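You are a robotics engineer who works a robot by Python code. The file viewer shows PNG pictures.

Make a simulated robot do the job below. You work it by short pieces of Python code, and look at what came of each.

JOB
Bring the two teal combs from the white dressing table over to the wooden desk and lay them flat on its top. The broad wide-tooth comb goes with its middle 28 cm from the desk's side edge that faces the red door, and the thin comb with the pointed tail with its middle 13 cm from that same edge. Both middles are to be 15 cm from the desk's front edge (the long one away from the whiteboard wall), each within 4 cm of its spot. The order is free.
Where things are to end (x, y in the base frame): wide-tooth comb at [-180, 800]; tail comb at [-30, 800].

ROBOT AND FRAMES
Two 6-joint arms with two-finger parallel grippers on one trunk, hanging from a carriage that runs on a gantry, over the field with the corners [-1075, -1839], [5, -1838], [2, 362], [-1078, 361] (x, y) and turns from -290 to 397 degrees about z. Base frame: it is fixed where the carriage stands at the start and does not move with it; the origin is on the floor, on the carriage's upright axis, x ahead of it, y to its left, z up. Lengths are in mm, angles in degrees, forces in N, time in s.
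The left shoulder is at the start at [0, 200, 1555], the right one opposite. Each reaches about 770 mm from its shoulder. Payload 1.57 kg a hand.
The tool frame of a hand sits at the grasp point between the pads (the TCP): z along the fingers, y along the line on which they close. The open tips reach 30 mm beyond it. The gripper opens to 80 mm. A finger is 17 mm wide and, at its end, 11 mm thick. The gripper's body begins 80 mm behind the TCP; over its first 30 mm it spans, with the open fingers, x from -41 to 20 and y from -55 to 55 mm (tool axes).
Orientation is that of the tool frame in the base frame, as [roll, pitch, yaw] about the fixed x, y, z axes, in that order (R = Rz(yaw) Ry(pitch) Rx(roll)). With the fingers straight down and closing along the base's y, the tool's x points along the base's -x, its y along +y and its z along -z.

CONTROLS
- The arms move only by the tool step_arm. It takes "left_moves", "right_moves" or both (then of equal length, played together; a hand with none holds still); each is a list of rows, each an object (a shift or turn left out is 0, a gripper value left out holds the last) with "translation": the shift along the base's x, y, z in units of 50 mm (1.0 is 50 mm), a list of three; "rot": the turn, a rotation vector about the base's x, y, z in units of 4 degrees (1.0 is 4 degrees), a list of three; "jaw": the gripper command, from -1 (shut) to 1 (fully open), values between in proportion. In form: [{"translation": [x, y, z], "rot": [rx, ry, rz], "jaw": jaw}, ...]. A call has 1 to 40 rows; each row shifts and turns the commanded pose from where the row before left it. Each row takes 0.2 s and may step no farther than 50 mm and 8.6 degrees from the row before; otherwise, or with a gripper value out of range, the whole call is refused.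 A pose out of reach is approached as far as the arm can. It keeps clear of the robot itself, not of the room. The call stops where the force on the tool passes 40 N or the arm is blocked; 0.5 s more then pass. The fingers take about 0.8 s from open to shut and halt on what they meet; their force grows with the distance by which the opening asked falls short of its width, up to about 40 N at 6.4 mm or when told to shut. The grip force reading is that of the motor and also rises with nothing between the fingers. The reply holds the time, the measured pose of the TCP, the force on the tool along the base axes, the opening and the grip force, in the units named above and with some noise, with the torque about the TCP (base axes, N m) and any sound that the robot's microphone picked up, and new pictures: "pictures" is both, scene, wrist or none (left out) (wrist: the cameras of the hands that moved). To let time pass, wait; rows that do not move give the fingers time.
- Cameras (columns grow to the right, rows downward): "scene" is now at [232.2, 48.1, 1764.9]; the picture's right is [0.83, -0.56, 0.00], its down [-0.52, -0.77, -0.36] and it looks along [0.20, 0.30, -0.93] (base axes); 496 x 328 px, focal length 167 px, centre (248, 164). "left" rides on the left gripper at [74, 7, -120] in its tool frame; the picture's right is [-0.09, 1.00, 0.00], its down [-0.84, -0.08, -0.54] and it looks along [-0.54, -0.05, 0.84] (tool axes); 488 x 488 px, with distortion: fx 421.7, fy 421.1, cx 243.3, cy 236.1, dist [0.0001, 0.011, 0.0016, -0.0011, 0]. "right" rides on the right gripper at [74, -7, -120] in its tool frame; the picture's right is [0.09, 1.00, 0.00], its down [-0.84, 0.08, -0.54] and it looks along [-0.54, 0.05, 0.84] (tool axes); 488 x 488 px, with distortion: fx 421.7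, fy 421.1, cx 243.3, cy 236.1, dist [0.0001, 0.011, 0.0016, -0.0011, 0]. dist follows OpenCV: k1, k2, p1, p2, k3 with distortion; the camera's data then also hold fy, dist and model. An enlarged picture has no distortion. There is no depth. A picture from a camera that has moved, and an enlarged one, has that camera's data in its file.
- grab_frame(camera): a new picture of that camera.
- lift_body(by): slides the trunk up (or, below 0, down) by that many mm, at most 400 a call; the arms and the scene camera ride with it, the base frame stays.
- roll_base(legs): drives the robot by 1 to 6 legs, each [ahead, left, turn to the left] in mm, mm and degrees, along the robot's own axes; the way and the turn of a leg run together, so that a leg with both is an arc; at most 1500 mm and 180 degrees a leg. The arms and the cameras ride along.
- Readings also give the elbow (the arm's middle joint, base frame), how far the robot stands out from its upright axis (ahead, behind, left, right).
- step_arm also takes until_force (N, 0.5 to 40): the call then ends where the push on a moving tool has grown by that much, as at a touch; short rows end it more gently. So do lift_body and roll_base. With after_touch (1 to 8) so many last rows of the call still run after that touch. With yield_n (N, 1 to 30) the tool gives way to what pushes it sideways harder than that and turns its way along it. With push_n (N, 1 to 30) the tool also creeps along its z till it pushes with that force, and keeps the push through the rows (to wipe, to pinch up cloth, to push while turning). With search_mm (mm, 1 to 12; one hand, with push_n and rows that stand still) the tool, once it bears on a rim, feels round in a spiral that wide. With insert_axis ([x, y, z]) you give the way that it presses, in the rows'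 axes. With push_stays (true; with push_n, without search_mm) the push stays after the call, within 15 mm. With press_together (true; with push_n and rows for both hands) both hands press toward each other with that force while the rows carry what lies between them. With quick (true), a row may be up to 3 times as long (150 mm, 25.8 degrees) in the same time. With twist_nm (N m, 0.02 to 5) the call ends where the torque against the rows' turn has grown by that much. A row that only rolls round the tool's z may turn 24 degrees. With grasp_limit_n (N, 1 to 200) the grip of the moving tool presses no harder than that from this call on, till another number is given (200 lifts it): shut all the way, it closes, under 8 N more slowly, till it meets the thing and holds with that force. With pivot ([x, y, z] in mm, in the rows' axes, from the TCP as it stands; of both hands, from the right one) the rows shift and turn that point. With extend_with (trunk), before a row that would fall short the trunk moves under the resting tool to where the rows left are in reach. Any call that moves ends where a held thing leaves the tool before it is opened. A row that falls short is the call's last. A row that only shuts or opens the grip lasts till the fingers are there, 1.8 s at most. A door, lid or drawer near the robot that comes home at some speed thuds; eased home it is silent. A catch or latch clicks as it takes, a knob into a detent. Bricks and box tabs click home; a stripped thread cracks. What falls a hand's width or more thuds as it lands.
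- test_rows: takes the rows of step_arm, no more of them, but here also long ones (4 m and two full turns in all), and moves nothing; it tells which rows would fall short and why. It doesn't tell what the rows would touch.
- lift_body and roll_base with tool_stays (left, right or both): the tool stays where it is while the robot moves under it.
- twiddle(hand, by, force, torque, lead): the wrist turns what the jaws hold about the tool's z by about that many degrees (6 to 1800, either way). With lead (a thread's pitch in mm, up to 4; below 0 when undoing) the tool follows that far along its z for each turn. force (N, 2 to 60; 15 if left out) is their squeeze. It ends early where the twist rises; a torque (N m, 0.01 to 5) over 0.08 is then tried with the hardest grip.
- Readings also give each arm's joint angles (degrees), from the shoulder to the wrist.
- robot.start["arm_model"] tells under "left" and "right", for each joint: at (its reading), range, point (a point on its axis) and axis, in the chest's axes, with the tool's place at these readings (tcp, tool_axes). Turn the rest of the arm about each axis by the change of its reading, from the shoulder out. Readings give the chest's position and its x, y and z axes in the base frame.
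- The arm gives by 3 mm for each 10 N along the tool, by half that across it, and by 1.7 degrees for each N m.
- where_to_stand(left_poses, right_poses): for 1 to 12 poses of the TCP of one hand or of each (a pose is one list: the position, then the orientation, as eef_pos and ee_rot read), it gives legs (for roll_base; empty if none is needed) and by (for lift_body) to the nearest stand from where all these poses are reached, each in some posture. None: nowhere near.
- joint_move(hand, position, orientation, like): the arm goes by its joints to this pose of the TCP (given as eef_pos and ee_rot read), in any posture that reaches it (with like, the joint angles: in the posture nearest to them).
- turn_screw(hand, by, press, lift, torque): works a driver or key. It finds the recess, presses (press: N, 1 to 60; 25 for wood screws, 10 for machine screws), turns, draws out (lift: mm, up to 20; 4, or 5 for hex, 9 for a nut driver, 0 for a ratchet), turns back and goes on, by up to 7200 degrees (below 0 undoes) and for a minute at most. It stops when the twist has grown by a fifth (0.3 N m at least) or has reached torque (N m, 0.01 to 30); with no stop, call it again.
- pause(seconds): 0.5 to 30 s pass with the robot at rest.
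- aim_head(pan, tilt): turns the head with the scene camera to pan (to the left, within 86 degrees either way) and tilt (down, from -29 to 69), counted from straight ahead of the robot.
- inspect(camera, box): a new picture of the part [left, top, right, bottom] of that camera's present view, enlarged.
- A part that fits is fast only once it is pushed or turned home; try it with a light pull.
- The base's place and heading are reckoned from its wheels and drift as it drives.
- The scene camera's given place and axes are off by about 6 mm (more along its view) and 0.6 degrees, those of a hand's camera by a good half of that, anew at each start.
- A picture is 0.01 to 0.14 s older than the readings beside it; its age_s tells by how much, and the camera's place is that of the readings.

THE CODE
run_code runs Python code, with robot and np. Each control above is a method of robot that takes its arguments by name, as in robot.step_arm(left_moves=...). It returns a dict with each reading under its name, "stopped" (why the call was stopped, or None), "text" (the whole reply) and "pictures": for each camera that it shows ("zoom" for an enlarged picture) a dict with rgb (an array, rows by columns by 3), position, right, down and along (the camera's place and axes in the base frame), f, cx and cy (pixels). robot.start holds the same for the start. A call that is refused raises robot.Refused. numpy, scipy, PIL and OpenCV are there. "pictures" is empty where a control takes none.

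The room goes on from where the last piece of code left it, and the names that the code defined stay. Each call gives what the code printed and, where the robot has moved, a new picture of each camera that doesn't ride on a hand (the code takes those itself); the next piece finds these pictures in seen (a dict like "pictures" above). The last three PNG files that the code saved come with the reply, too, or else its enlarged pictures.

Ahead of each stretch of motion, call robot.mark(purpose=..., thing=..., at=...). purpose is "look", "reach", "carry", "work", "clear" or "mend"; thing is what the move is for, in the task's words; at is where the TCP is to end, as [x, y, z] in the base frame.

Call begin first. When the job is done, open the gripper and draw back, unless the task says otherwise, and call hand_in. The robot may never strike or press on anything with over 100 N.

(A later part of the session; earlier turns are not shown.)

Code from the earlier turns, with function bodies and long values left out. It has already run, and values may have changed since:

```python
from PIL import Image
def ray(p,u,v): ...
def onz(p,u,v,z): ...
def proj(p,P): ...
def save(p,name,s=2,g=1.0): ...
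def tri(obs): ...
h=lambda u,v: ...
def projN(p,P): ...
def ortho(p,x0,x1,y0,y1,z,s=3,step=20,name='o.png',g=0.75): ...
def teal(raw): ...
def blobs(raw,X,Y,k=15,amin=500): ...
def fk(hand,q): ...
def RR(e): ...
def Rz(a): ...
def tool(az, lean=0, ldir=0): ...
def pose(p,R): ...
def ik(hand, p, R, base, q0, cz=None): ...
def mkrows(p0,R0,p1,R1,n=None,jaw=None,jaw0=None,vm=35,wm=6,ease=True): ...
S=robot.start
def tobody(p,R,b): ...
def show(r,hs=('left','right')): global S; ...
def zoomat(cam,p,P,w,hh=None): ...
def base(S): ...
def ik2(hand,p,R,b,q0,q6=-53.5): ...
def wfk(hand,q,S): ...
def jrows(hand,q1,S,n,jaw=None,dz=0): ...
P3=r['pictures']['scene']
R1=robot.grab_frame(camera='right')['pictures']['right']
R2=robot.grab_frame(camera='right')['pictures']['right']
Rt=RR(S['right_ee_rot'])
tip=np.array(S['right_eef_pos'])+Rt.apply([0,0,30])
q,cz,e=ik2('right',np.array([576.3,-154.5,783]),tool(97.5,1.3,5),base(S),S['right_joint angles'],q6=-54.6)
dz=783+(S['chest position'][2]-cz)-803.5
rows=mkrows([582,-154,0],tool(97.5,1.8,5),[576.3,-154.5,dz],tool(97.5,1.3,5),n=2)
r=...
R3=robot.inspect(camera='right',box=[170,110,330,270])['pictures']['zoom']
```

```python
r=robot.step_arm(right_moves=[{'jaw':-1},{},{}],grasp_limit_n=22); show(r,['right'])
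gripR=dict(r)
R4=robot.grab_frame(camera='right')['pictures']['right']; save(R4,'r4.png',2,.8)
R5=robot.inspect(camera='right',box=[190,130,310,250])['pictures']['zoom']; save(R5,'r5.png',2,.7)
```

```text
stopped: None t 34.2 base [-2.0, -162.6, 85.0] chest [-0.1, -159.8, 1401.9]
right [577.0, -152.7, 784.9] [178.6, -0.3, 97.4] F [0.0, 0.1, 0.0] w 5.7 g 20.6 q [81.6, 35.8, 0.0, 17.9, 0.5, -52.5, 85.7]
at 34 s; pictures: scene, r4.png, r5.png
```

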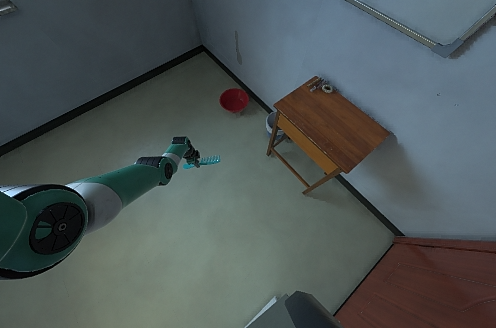

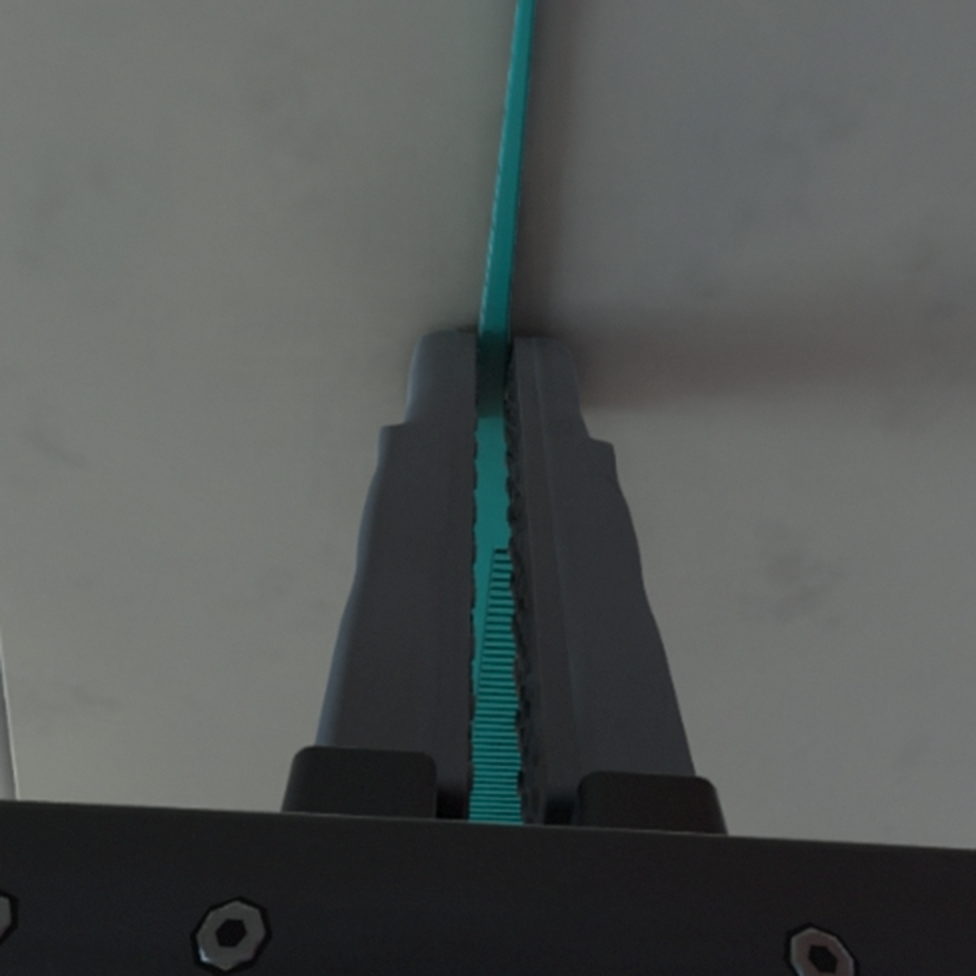

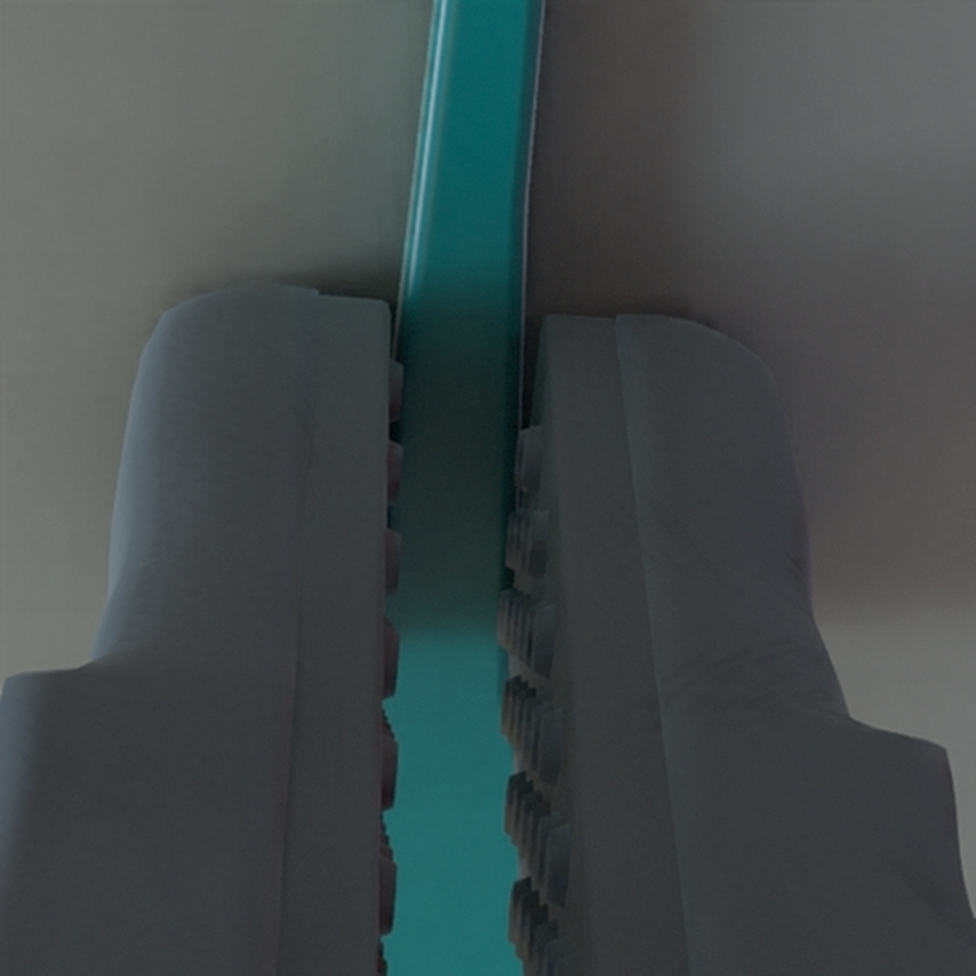

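```python
robot.mark(purpose='carry',thing='tail comb',at=[577,-153,890])
r=robot.lift_body(by=105); show(r)
R6=robot.grab_frame(camera='right')['pictures']['right']; save(R6,'r6.png',2,.8)
P4=robot.grab_frame(camera='scene')['pictures']['scene']
zD2=zoomat('scene',P4,[-200,830,760],150,110); save(zD2,'zd2.png',2,.8)
ortho(zD2,-560,180,600,1120,755,s=1.3,step=50,name='o2.png');
```

```text
stopped: None t 35.9 base [-2.0, -162.6, 85.0] chest [-0.4, -160.9, 1506.6]
left [-468.7, 62.8, 862.5] [179.0, 0.4, -116.3] F [0.4, 0.2, 0.2] w 16.8 g 19.6 q [57.6, 25.4, 0.0, 30.4, 0.1, -54.8, -79.0]
right [575.2, -155.1, 888.8] [178.6, -0.3, 97.4] F [-0.5, 1.0, 0.3] w 5.7 g 21.0 q [81.6, 34.8, 0.0, 20.0, 0.5, -53.5, 85.7]
at 36 s; pictures: scene, r6.png, zd2.png, o2.png
```

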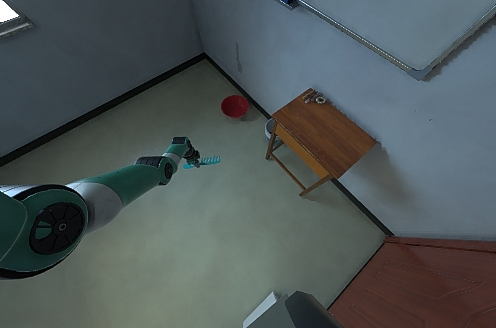

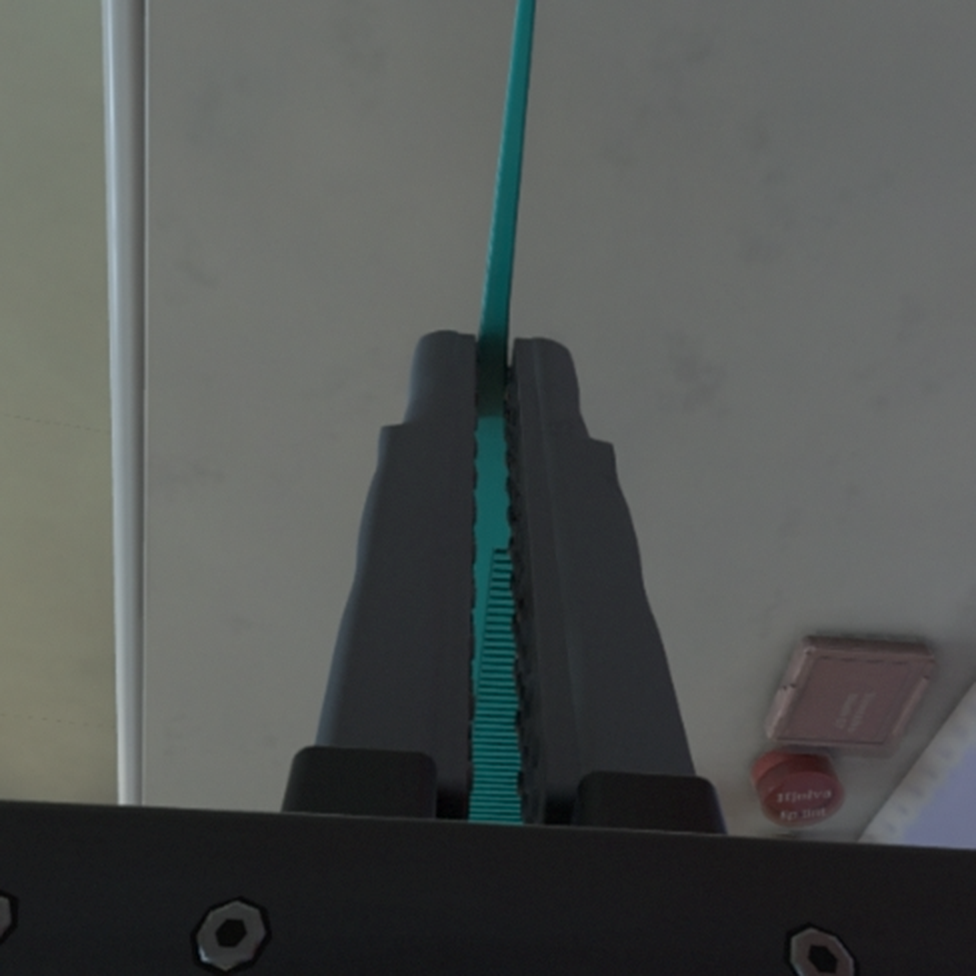

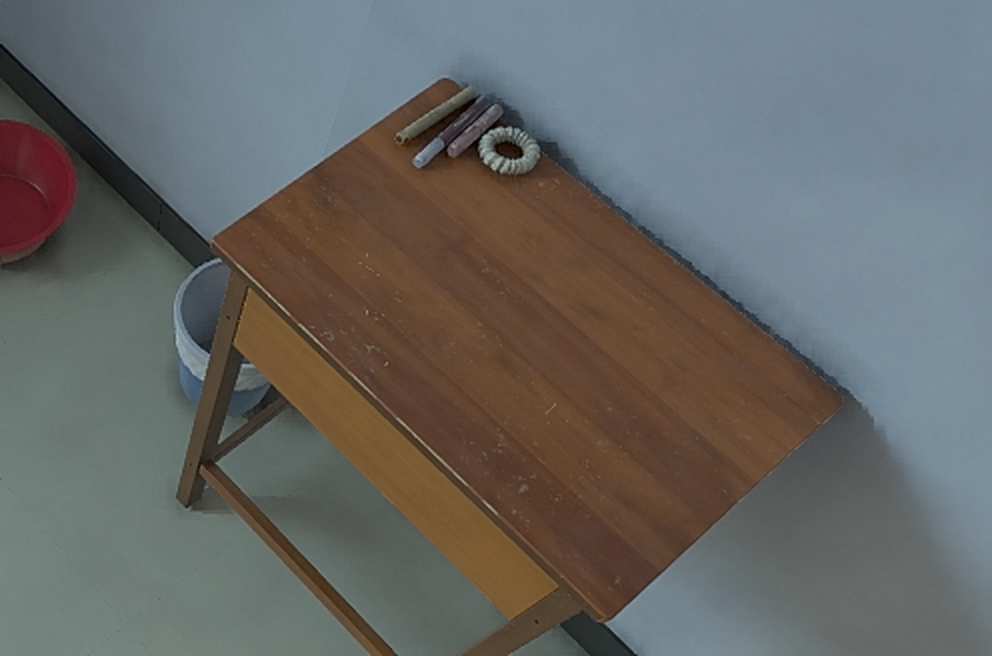

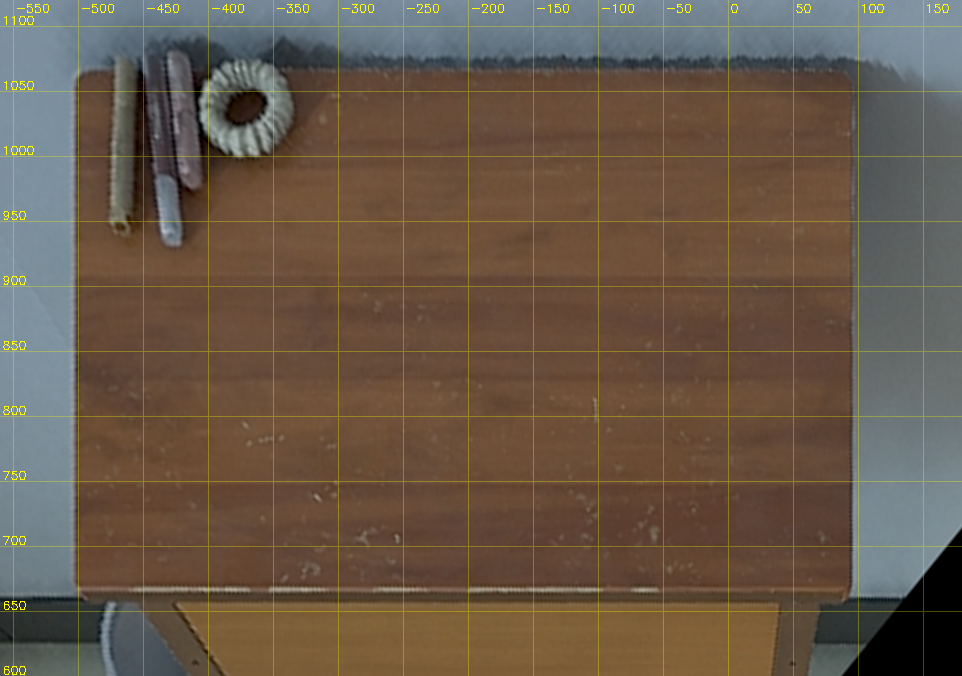

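```python
def arc(S,x,y,hd):
    b=base(S); th=hd-b[2]; D=np.array([x-b[0],y-b[1],0.]); v=Rz(-(b[2]+th/2)).apply(D)/np.sinc(np.radians(th/2)/np.pi)
    return [float(v[0]),float(v[1]),float(th)]
leg=arc(S,-140,355,107); print(leg)
robot.mark(purpose='carry',thing='tail comb',at=[-21,761,788])
r=robot.roll_base(legs=[leg]); show(r)
P5=r['pictures']['scene']
zD3=zoomat('scene',P5,[-150,830,760],230,200); save(zD3,'zd2.png',2,.8)
ortho(zD3,-560,180,600,1120,755,s=1.3,step=50,name='o2.png');
a=robot.grab_frame(camera='left')['pictures']['left']['rgb'];b=robot.grab_frame(camera='right')['pictures']['right']['rgb']
Image.fromarray(np.hstack([a,b])).save('lr.png')
```

```text
[530.9204066947735, 85.44458092695498, 22.002499605710724]
stopped: None t 39.1 base [-143.1, 355.2, 107.6] chest [-141.6, 354.7, 1506.0]
left [-660.2, 383.0, 863.2] [179.1, 0.3, -93.9] F [0.0, 0.0, -1.1] w 16.8 g 18.9 q [57.6, 25.5, 0.0, 30.3, 0.1, -54.7, -79.0]
right [389.2, 580.5, 890.7] [178.7, -0.3, 119.8] F [-0.3, 0.0, -0.2] w 5.7 g 20.5 q [81.7, 34.8, 0.0, 20.1, 0.5, -53.7, 85.6]
at 39 s; pictures: scene, zd2.png, o2.png, lr.png
```

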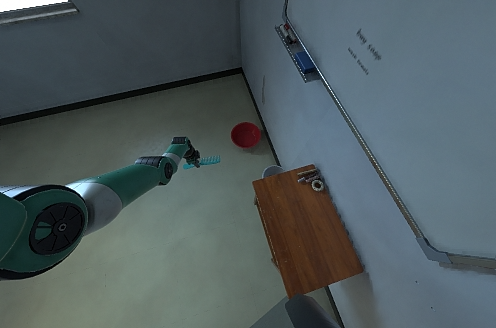

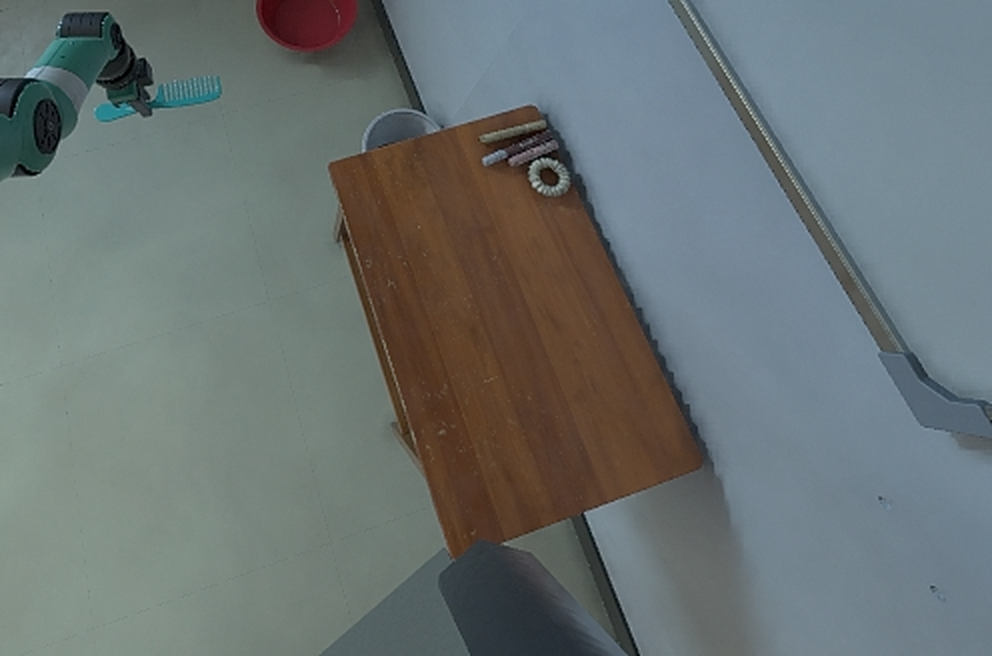

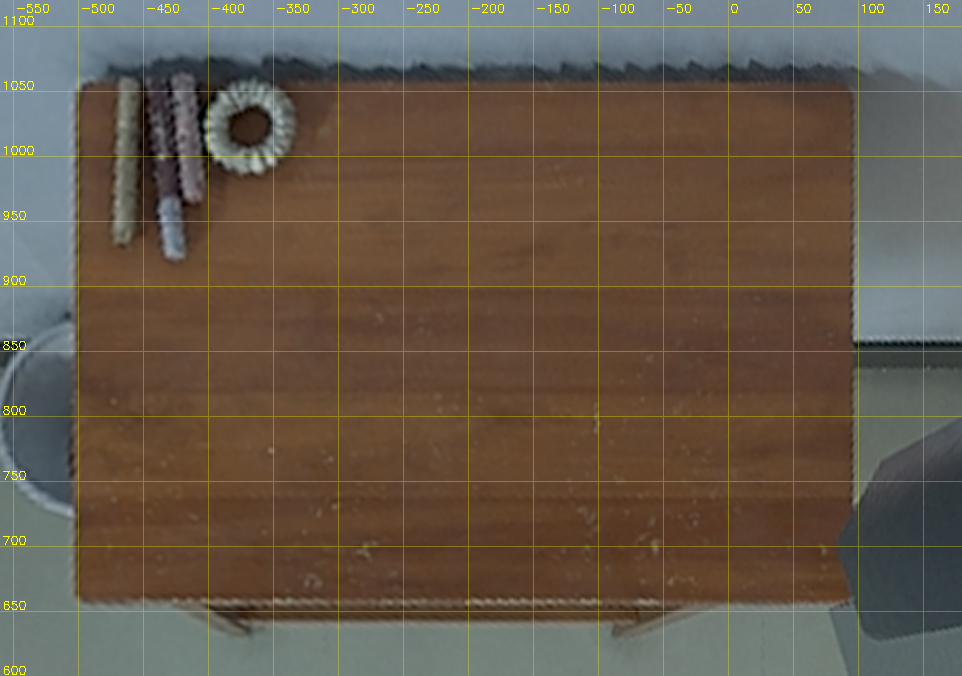

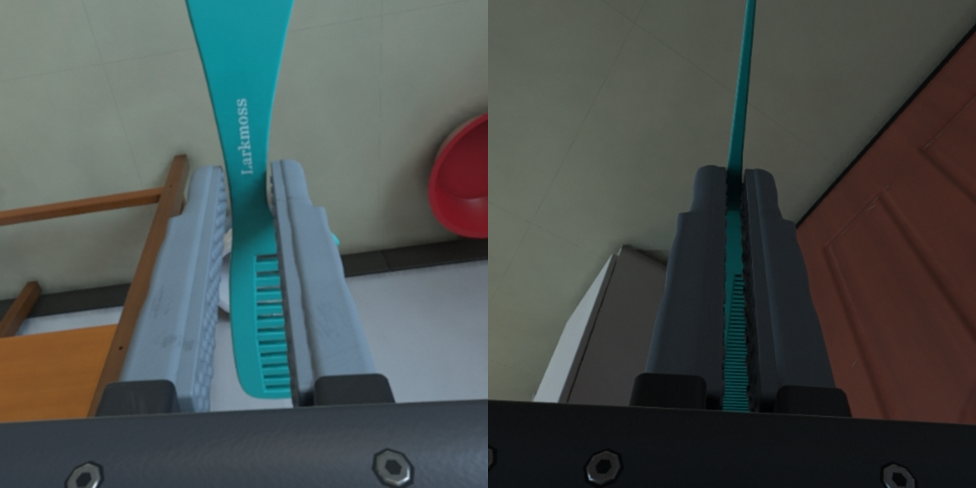

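```python
q,cz,e=ik2('right',np.array([-23,763,790]),RR([178.6,-0.2,-90]),base(S),[5,30,0,24,0,-54,-10],q6=-54); print(q,cz,e)
rows=jrows('right',q,S,26)
t=robot.test_rows(right_moves=rows)['text']; print(t)
if 'every' in t:
    r=robot.step_arm(right_moves=rows); show(r)
    R7=robot.grab_frame(camera='right')['pictures']['right']; save(R7,'r7.png',2,.8)
    P6=robot.grab_frame(camera='scene')['pictures']['scene']
    zE=zoomat('scene',P6,[-30,800,830],120,100); save(zE,'ze.png',2,.8)
```

```text
[  6.7  31.1   0.   23.    1.8 -54.    9.7] 1422.1782231833115 6.536404121358094e-13
end [-23.  763.  873.8] max step 25.492900504287196 7.869508220748426 minz 873.8217768166882 e [0.4 0.5 1.8]
every row is in reach
stopped: None t 44.7 base [-143.3, 355.6, 107.6] chest [-141.8, 355.2, 1505.5]
left [-660.5, 383.5, 863.2] [179.1, 0.3, -93.9] F [-0.3, 0.1, -0.3] w 16.8 g 19.3 q [57.6, 25.3, 0.0, 30.8, 0.1, -55.1, -79.0]
right [-22.8, 762.6, 873.5] [178.7, -0.1, -89.9] F [0.6, -0.4, -0.6] w 5.7 g 20.3 q [6.5, 38.4, 0.0, 6.0, 1.9, -44.4, 9.6]
at 45 s; pictures: scene, r7.png, ze.png
```

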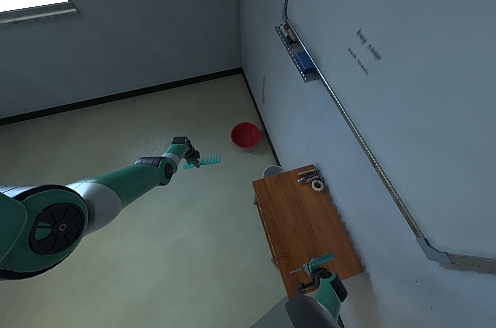

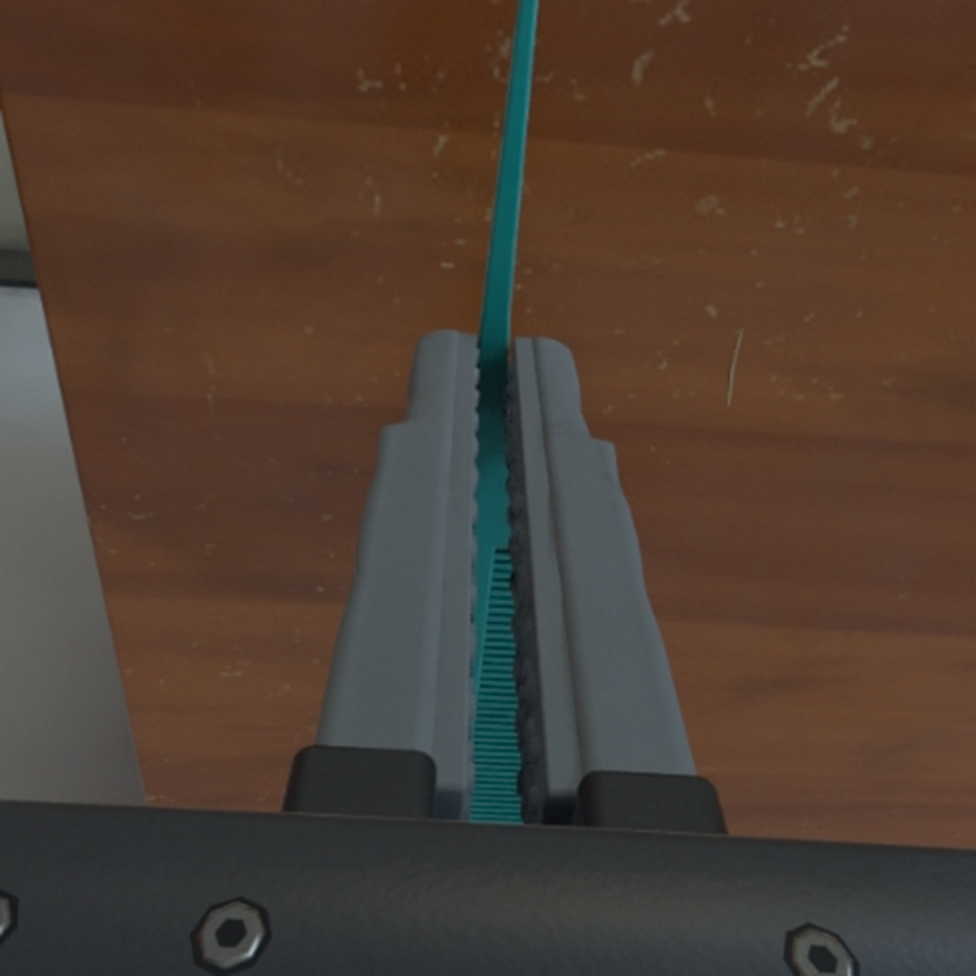

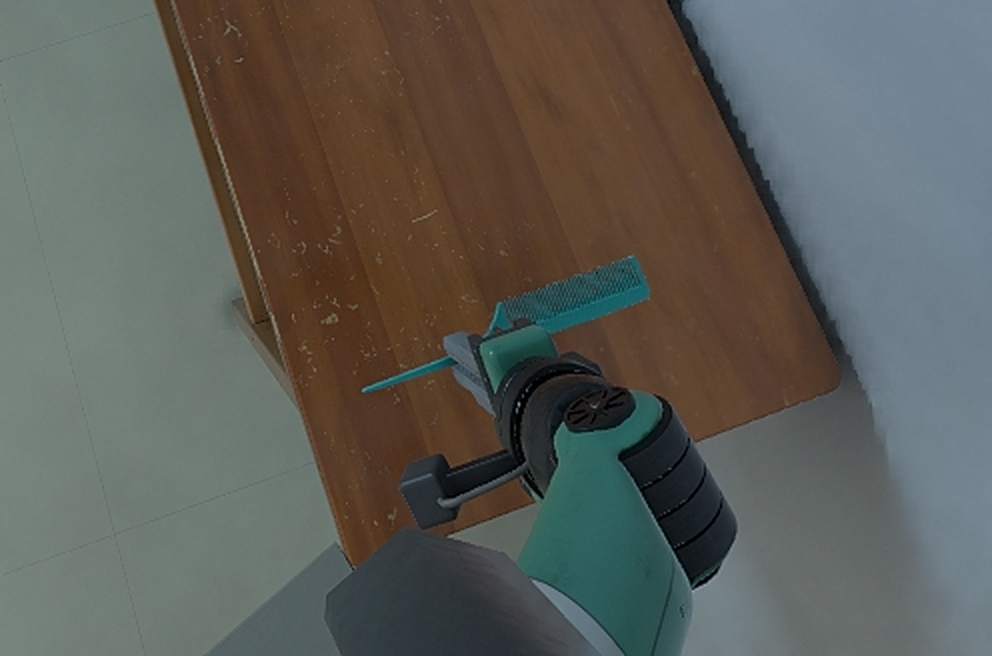

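```python
for a,b in [((741,330),(411,220)),((729,404),(437,211)),((842,122),(340,240)),((640,67),(340,288))]:
    print(tri([(R7,*h(*a)),(zE,*h(*b))]))
print([onz(R7,*h(*uv),760) for uv in [(20,198),(88,513),(143,795)]])
print([onz(zE,*h(*uv),846) for uv in [(363,390),(634,256),(650,295)]])
```

```text
(array([-103. ,  782.5,  764.2]), [1.6, 1.6])
(array([-103.7,  804. ,  768.9]), [0.9, 0.9])
(array([-107.9,  721.1,  780.6]), [1.7, 1.7])
(array([-67.4, 718.4, 727.6]), [0.9, 0.9])
[array([100.6, 760.8, 760. ]), array([ 99.4, 865.6, 760. ]), array([  99.7, 1015.3,  760. ])]
[array([-28.5, 693. , 846. ]), array([-49.3, 907.3, 846. ]), array([-24. , 906.9, 846. ])]
at 45 s; pictures: none, as the robot has not moved
```

```python
robot.mark(purpose='carry',thing='tail comb',at=[-23,763,794])
r=robot.lift_body(by=-58); show(r,['right'])
r=robot.lift_body(by=-35,until_force=2.5); show(r)
R8=robot.grab_frame(camera='right')['pictures']['right']; save(R8,'r8.png',2,.8)
P7=robot.grab_frame(camera='scene')['pictures']['scene']
zE=zoomat('scene',P7,[-30,800,770],110,90); save(zE,'ze.png',2,.8)
```

```text
stopped: None t 46.1 base [-143.3, 355.6, 107.6] chest [-142.1, 355.3, 1448.8]
right [-23.0, 763.1, 815.1] [178.7, -0.1, -90.0] F [0.9, -0.8, -0.3] w 5.7 g 21.0 q [6.6, 37.3, 0.0, 8.5, 1.9, -45.8, 9.6]
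stopped: the force on the tool changed by as much as was asked; the commanded pose is now the measured one t 48.1 base [-143.3, 355.6, 107.6] chest [-140.5, 355.2, 1434.8]
left [-660.4, 383.1, 789.7] [179.2, 0.3, -93.9] F [-1.1, -0.3, -1.4] w 16.8 g 18.7 q [57.6, 25.5, 0.0, 30.1, 0.1, -54.6, -79.0]
right [-22.9, 762.6, 800.8] [178.7, -0.1, -90.0] F [0.4, 0.7, 1.1] w 5.7 g 21.1 q [6.6, 37.2, 0.0, 8.7, 1.8, -45.9, 9.6]
at 48 s; pictures: scene, r8.png, ze.png
```

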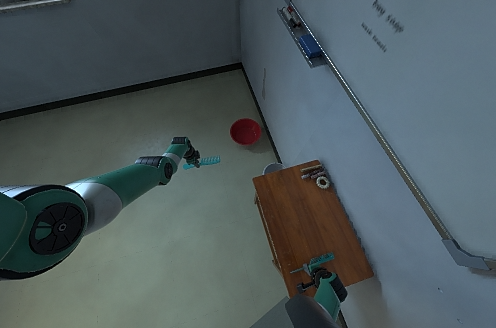

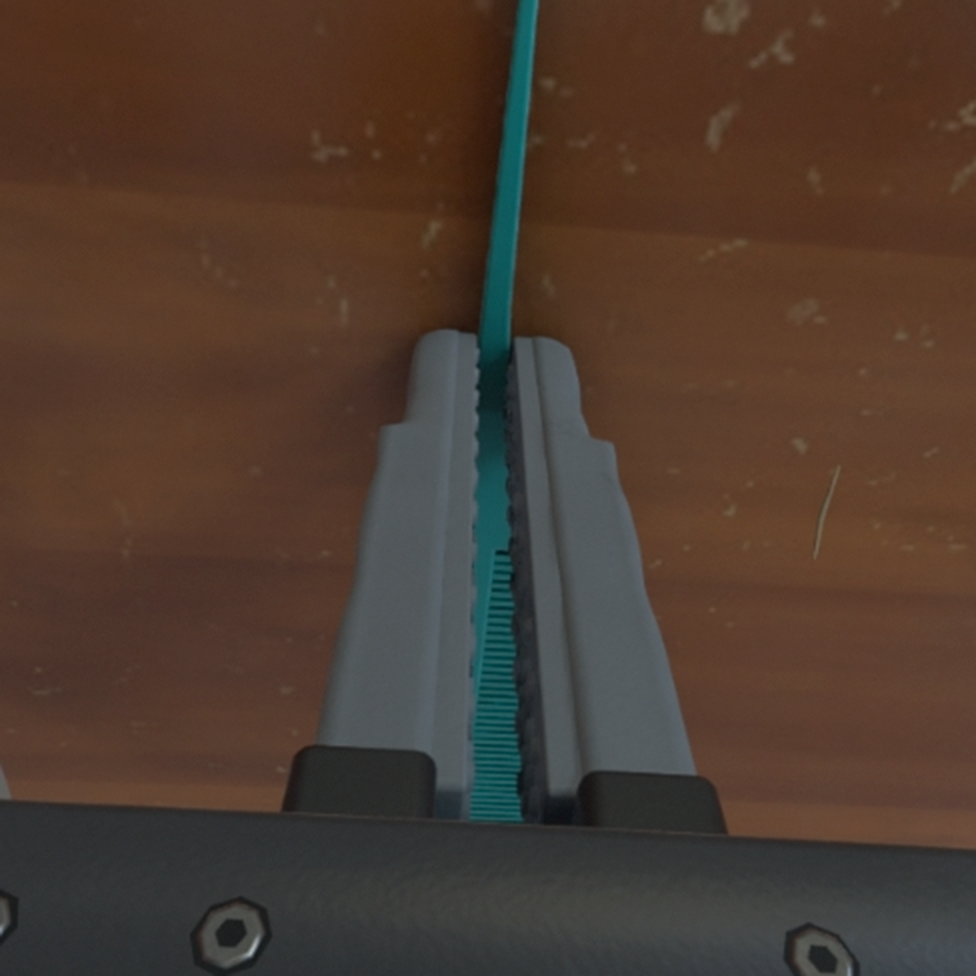

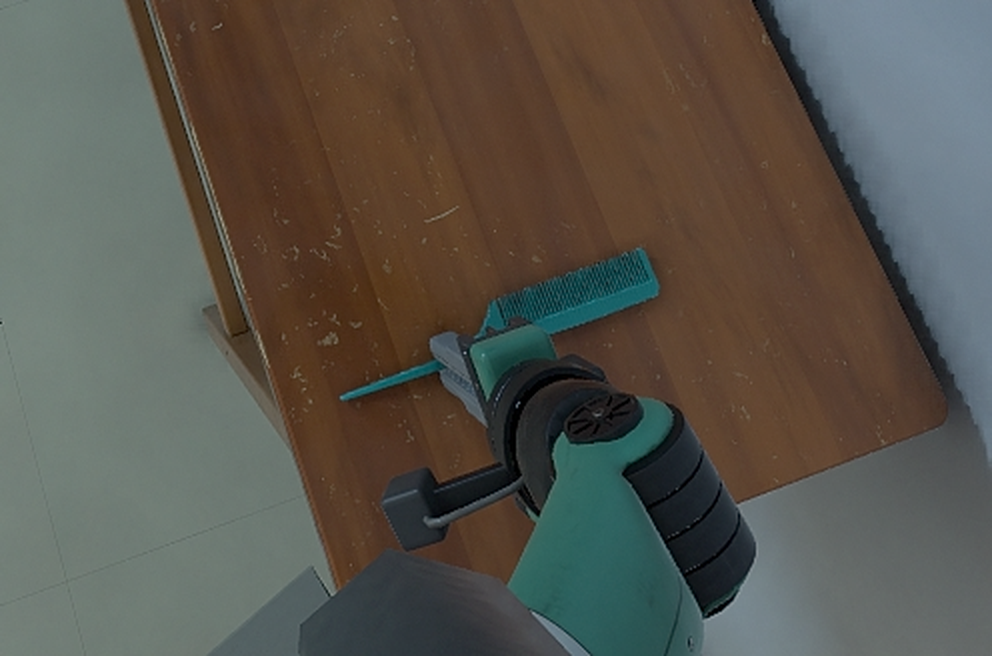

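```python
for a,b in [((741,330),(838,466)),((729,404),(816,557)),((640,67),(720,127)),((377,204),(343,311)),((709,205),(805,311)),((663,366),(730,510))]:
    print(tri([(R7,*h(*a)),(R8,*h(*b))]))
R9=robot.inspect(camera='right',box=[190,110,310,230])['pictures']['zoom']; save(R9,'r9.png',2,.7)
```

```text
(array([-100.8,  778.5,  770.3]), [0.1, 0.1])
(array([-102.2,  801.2,  772.9]), [0.2, 0.2])
(array([-58.6, 713. , 770.9]), [0.1, 0.1])
(array([  4. , 749.9, 775. ]), [0.4, 0.4])
(array([-83.1, 744.2, 770.7]), [0.2, 0.2])
(array([-80.5, 791.7, 770.2]), [0.3, 0.3])
at 48 s; pictures: r9.png
```

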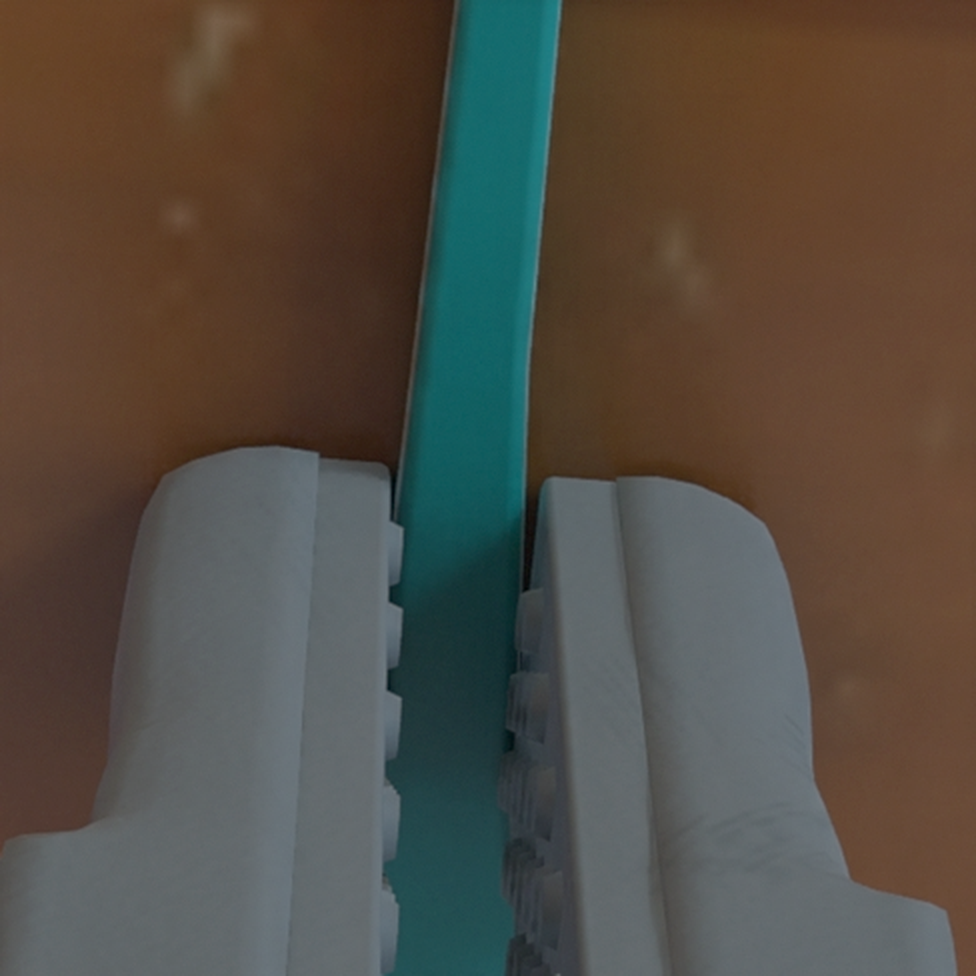

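```python
robot.mark(purpose='clear',thing='tail comb',at=[-23,763,866])
r=robot.step_arm(right_moves=[{'jaw':-0.2}]); show(r,['right'])
if S['right_width']>20:
    r=robot.lift_body(by=65); show(r)
Ra=robot.grab_frame(camera='right')['pictures']['right']; save(Ra,'ra.png',2,.8)
for hd in (65,68,72):
    print(hd,ik2('left',np.array([-172,780,800]),RR([179,0.3,-90]),(-141,355,hd),[5,30,0,24,0,-54,-10],q6=-54))
```

```text
stopped: None t 48.8 base [-143.3, 355.6, 107.6] chest [-140.6, 355.2, 1435.0]
right [-23.4, 763.0, 801.1] [178.6, -0.1, -90.0] F [-1.5, 0.4, 2.5] w 31.4 g 0.1 q [6.5, 37.2, 0.0, 8.8, 1.9, -45.9, 9.6]
stopped: None t 50.2 base [-143.3, 355.6, 107.6] chest [-140.7, 354.3, 1499.8]
left [-659.4, 383.5, 854.3] [179.1, 0.3, -93.9] F [0.2, -0.2, -0.5] w 16.8 g 19.2 q [57.6, 25.6, 0.0, 30.0, 0.1, -54.6, -79.0]
right [-23.2, 762.0, 865.5] [178.7, -0.1, -90.0] F [-0.4, 0.1, 0.4] w 31.8 g 0.0 q [6.6, 37.2, 0.0, 8.7, 1.8, -45.9, 9.6]
65 (array([  0.6,  35.4,   0. ,  18.5,  -1.3, -54. ,  25.1]), np.float64(1418.3029673103772), np.float64(3.0443641855052963e-13))
68 (array([ -2.4,  38. ,   0. ,  15.8,  -1.3, -54. ,  25.1]), np.float64(1408.5624447845928), np.float64(8.806865242543572e-12))
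72 (array([ -6.2,  41.8,   0. ,  12.1,  -1.3, -54. ,  25. ]), np.float64(1394.0646040159795), np.float64(2.364892056884895e-12))
at 50 s; pictures: scene, ra.png
```

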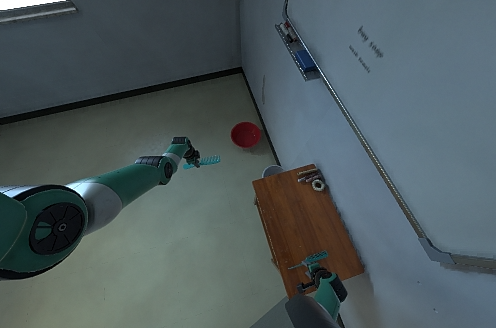

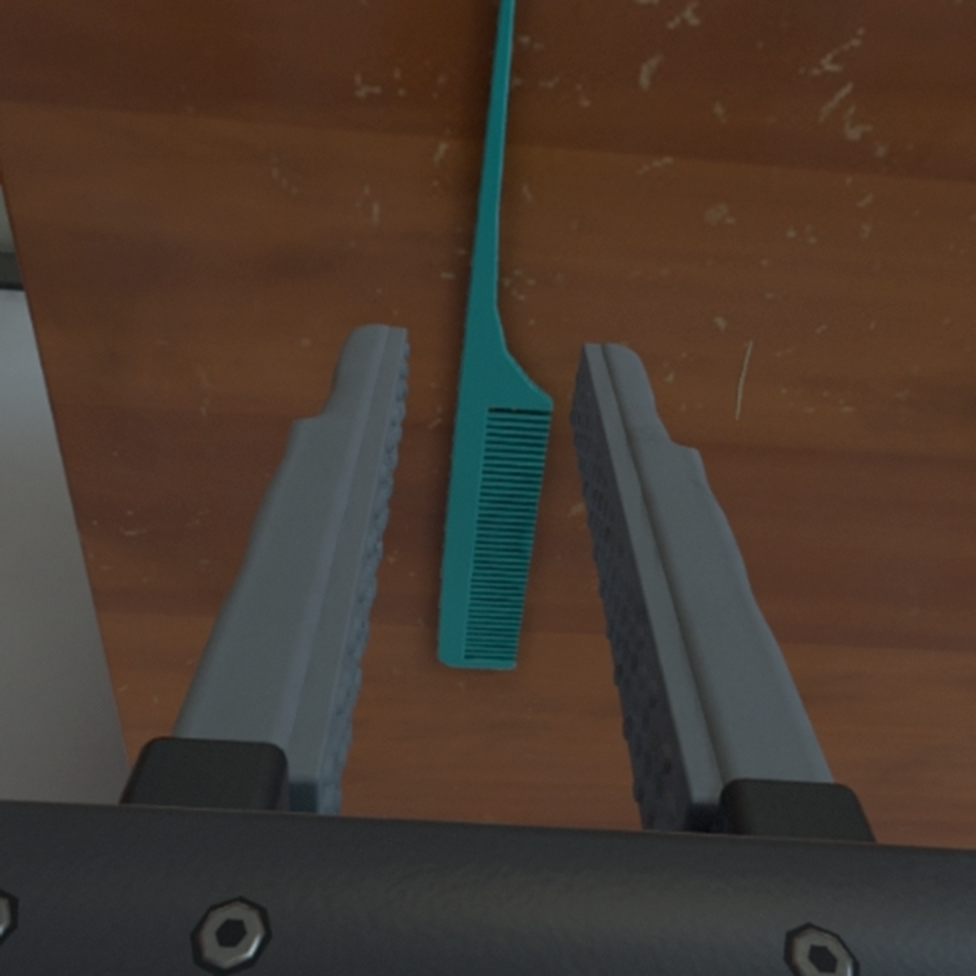

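```python
robot.mark(purpose='carry',thing='wide-tooth comb',at=[-172,779,801])
r=robot.roll_base(legs=[[0,0,-47]]); show(r)
if r['stopped'] is None:
    q,cz,e=ik2('left',np.array([-172,779,800]),RR([179,0.3,-90]),base(S),[5,30,0,24,0,-54,20],q6=-54.3); print(q,cz,e)
    rows=jrows('left',q,S,14)
    rr=[{'jaw':1.0} for _ in rows]
    t=robot.test_rows(left_moves=rows)['text']; print(t)
    if 'every' in t:
        r=robot.step_arm(left_moves=rows,right_moves=rr); show(r)
Lb=robot.grab_frame(camera='left')['pictures']['left']; save(Lb,'lb.png',2,.8)
P8=robot.grab_frame(camera='scene')['pictures']['scene']
zF=zoomat('scene',P8,[-100,820,770],150,120); save(zF,'zf.png',2,.8)
raw,X,Y=ortho(zF,-320,140,620,960,772,s=2,step=50,name='o2.png'); B=blobs(raw,X,Y,k=9)
```

```text
stopped: None t 52.8 base [-140.5, 356.5, 61.1] chest [-140.8, 354.3, 1499.8]
left [-478.3, 750.3, 854.4] [179.1, 0.3, -140.2] F [0.1, -0.2, 0.2] w 16.8 g 19.2 q [57.6, 25.6, 0.0, 30.1, 0.1, -54.6, -79.0]
right [235.4, 549.7, 865.0] [178.6, -0.2, -136.5] F [-0.8, -0.5, 0.0] w 31.8 g 0.1 q [6.6, 37.3, 0.0, 8.6, 1.9, -45.8, 9.6]
[  4.7  31.7   0.   22.5  -1.3 -54.3  25. ] 1429.9277424513737 1.3658435300540875e-12
end [-172.   779.   869.9] max step 30.955990908463065 4.869917306066237 minz 856.0455750262602 e [ 0.1  0.1 -1.6]
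every row is in reach
stopped: None t 56.2 base [-140.5, 356.5, 61.1] chest [-140.7, 354.3, 1499.8]
left [-172.0, 779.5, 869.4] [178.9, 0.4, -90.2] F [-0.8, 0.3, -1.0] w 16.8 g 19.1 q [4.5, 31.2, 0.0, 23.5, -1.4, -54.8, 25.1]
right [235.5, 549.6, 865.0] [178.6, -0.2, -136.5] F [-0.5, -0.6, -0.1] w 79.9 g 0.0 q [6.6, 37.2, 0.0, 8.7, 1.8, -45.8, 9.7]
rect [-184.  933.] [14.6 40.7] 64.0 centroid [-182.6  931.5]
rect [-32.9 811.8] [198.5  25.2] 89.4 centroid [-30.4 839.7]
rect [-267.9  841.1] [105.   89.6] 54.0 centroid [-266.8  840.7]
rect [-159.3  817.3] [19.9 10.9] 24.8 centroid [-158.7  818.2]
rect [-179.2  757.3] [97.7 34. ] 79.5 centroid [-183.3  751.1]
rect [-316.7  740.3] [20.4 36.3] 30.7 centroid [-313.   738.2]
at 56 s; pictures: scene, lb.png, zf.png, o2.png
```

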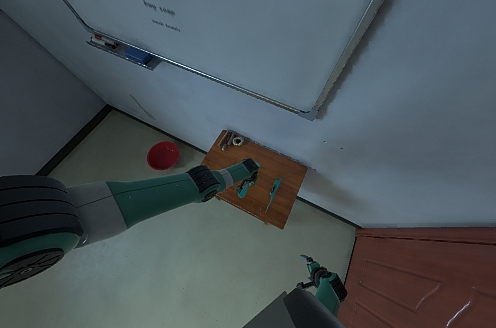

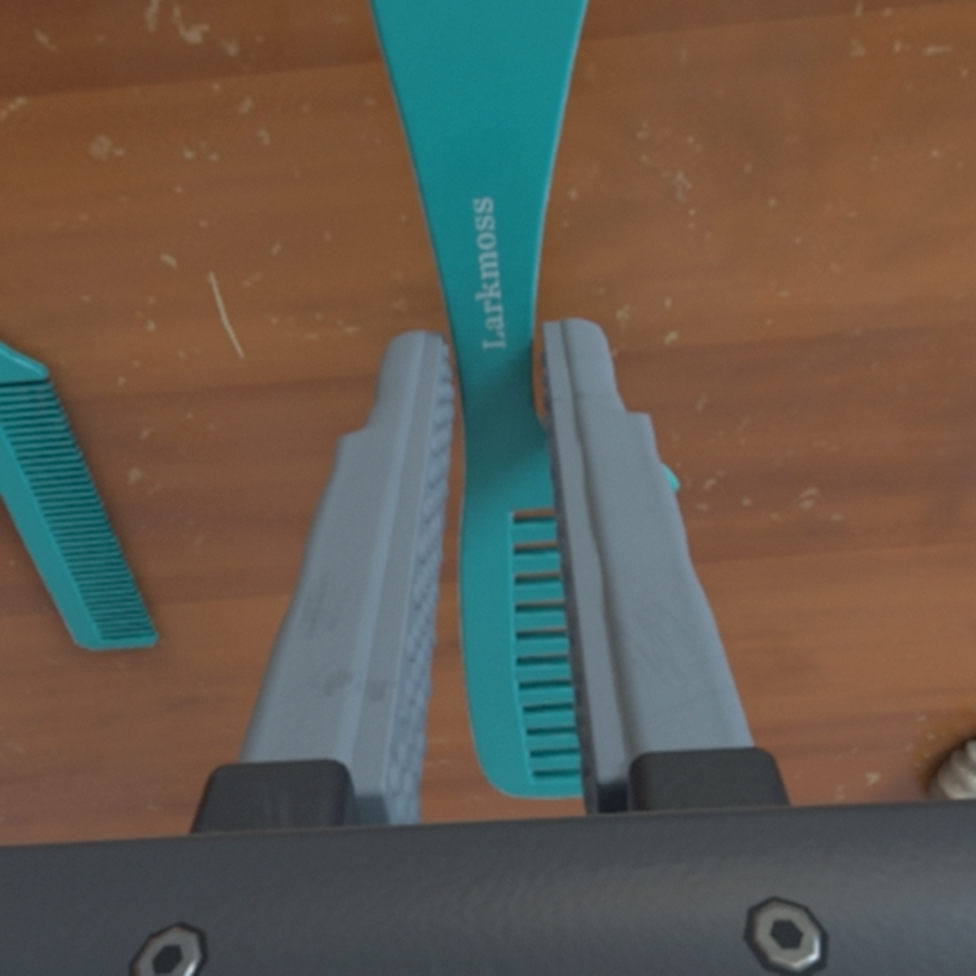

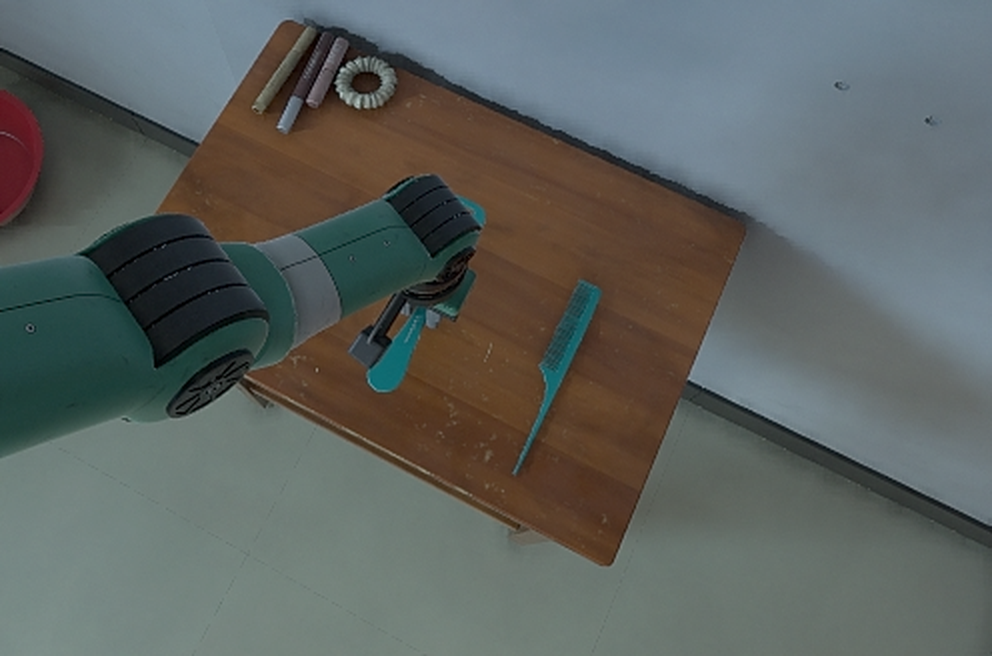

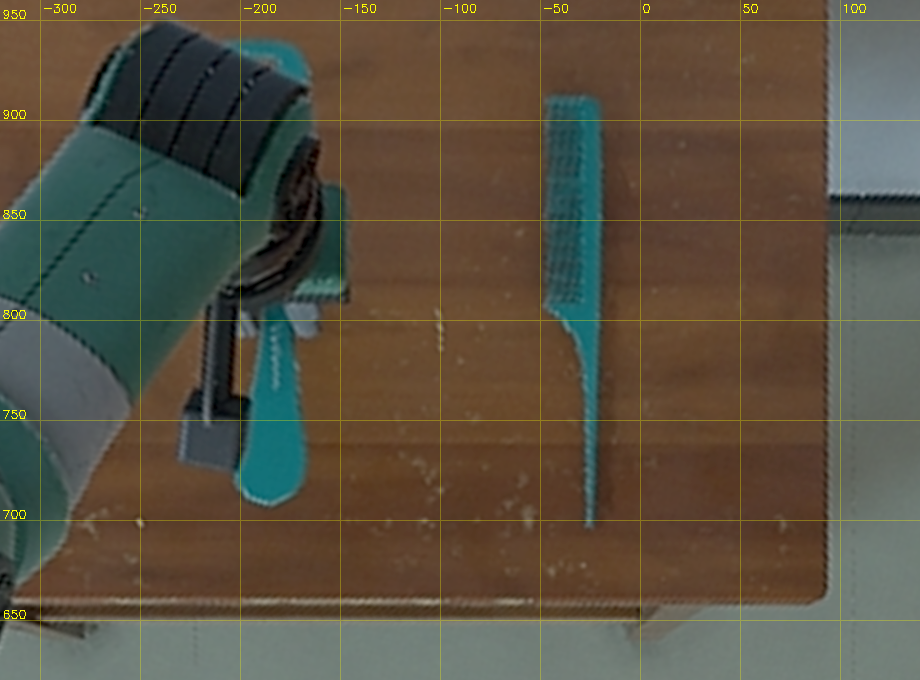

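```python
r=robot.lift_body(by=-57); show(r,['left'])
r=robot.lift_body(by=-16,until_force=2.5); show(r)
Lc=robot.grab_frame(camera='left')['pictures']['left']; save(Lc,'lc.png',2,.8)
```

```text
stopped: None t 57.6 base [-140.5, 356.5, 61.1] chest [-141.9, 354.8, 1442.4]
left [-170.8, 779.4, 811.9] [178.9, 0.4, -90.2] F [-1.2, 0.5, -0.5] w 16.8 g 19.2 q [4.5, 31.2, 0.0, 23.6, -1.4, -54.9, 25.0]
stopped: the force on the tool changed by as much as was asked; the commanded pose is now the measured one t 59.3 base [-140.4, 356.5, 61.1] chest [-141.6, 354.8, 1429.9]
left [-172.9, 780.2, 800.7] [179.0, 0.5, -90.2] F [0.7, -0.1, -0.6] w 16.8 g 19.1 q [4.5, 31.2, 0.0, 23.7, -1.4, -54.9, 25.0]
right [236.5, 551.2, 796.6] [178.6, -0.2, -136.5] F [1.0, 0.1, 0.3] w 79.9 g 0.0 q [6.6, 37.2, 0.0, 8.9, 1.8, -46.0, 9.7]
at 59 s; pictures: scene, lc.png
```

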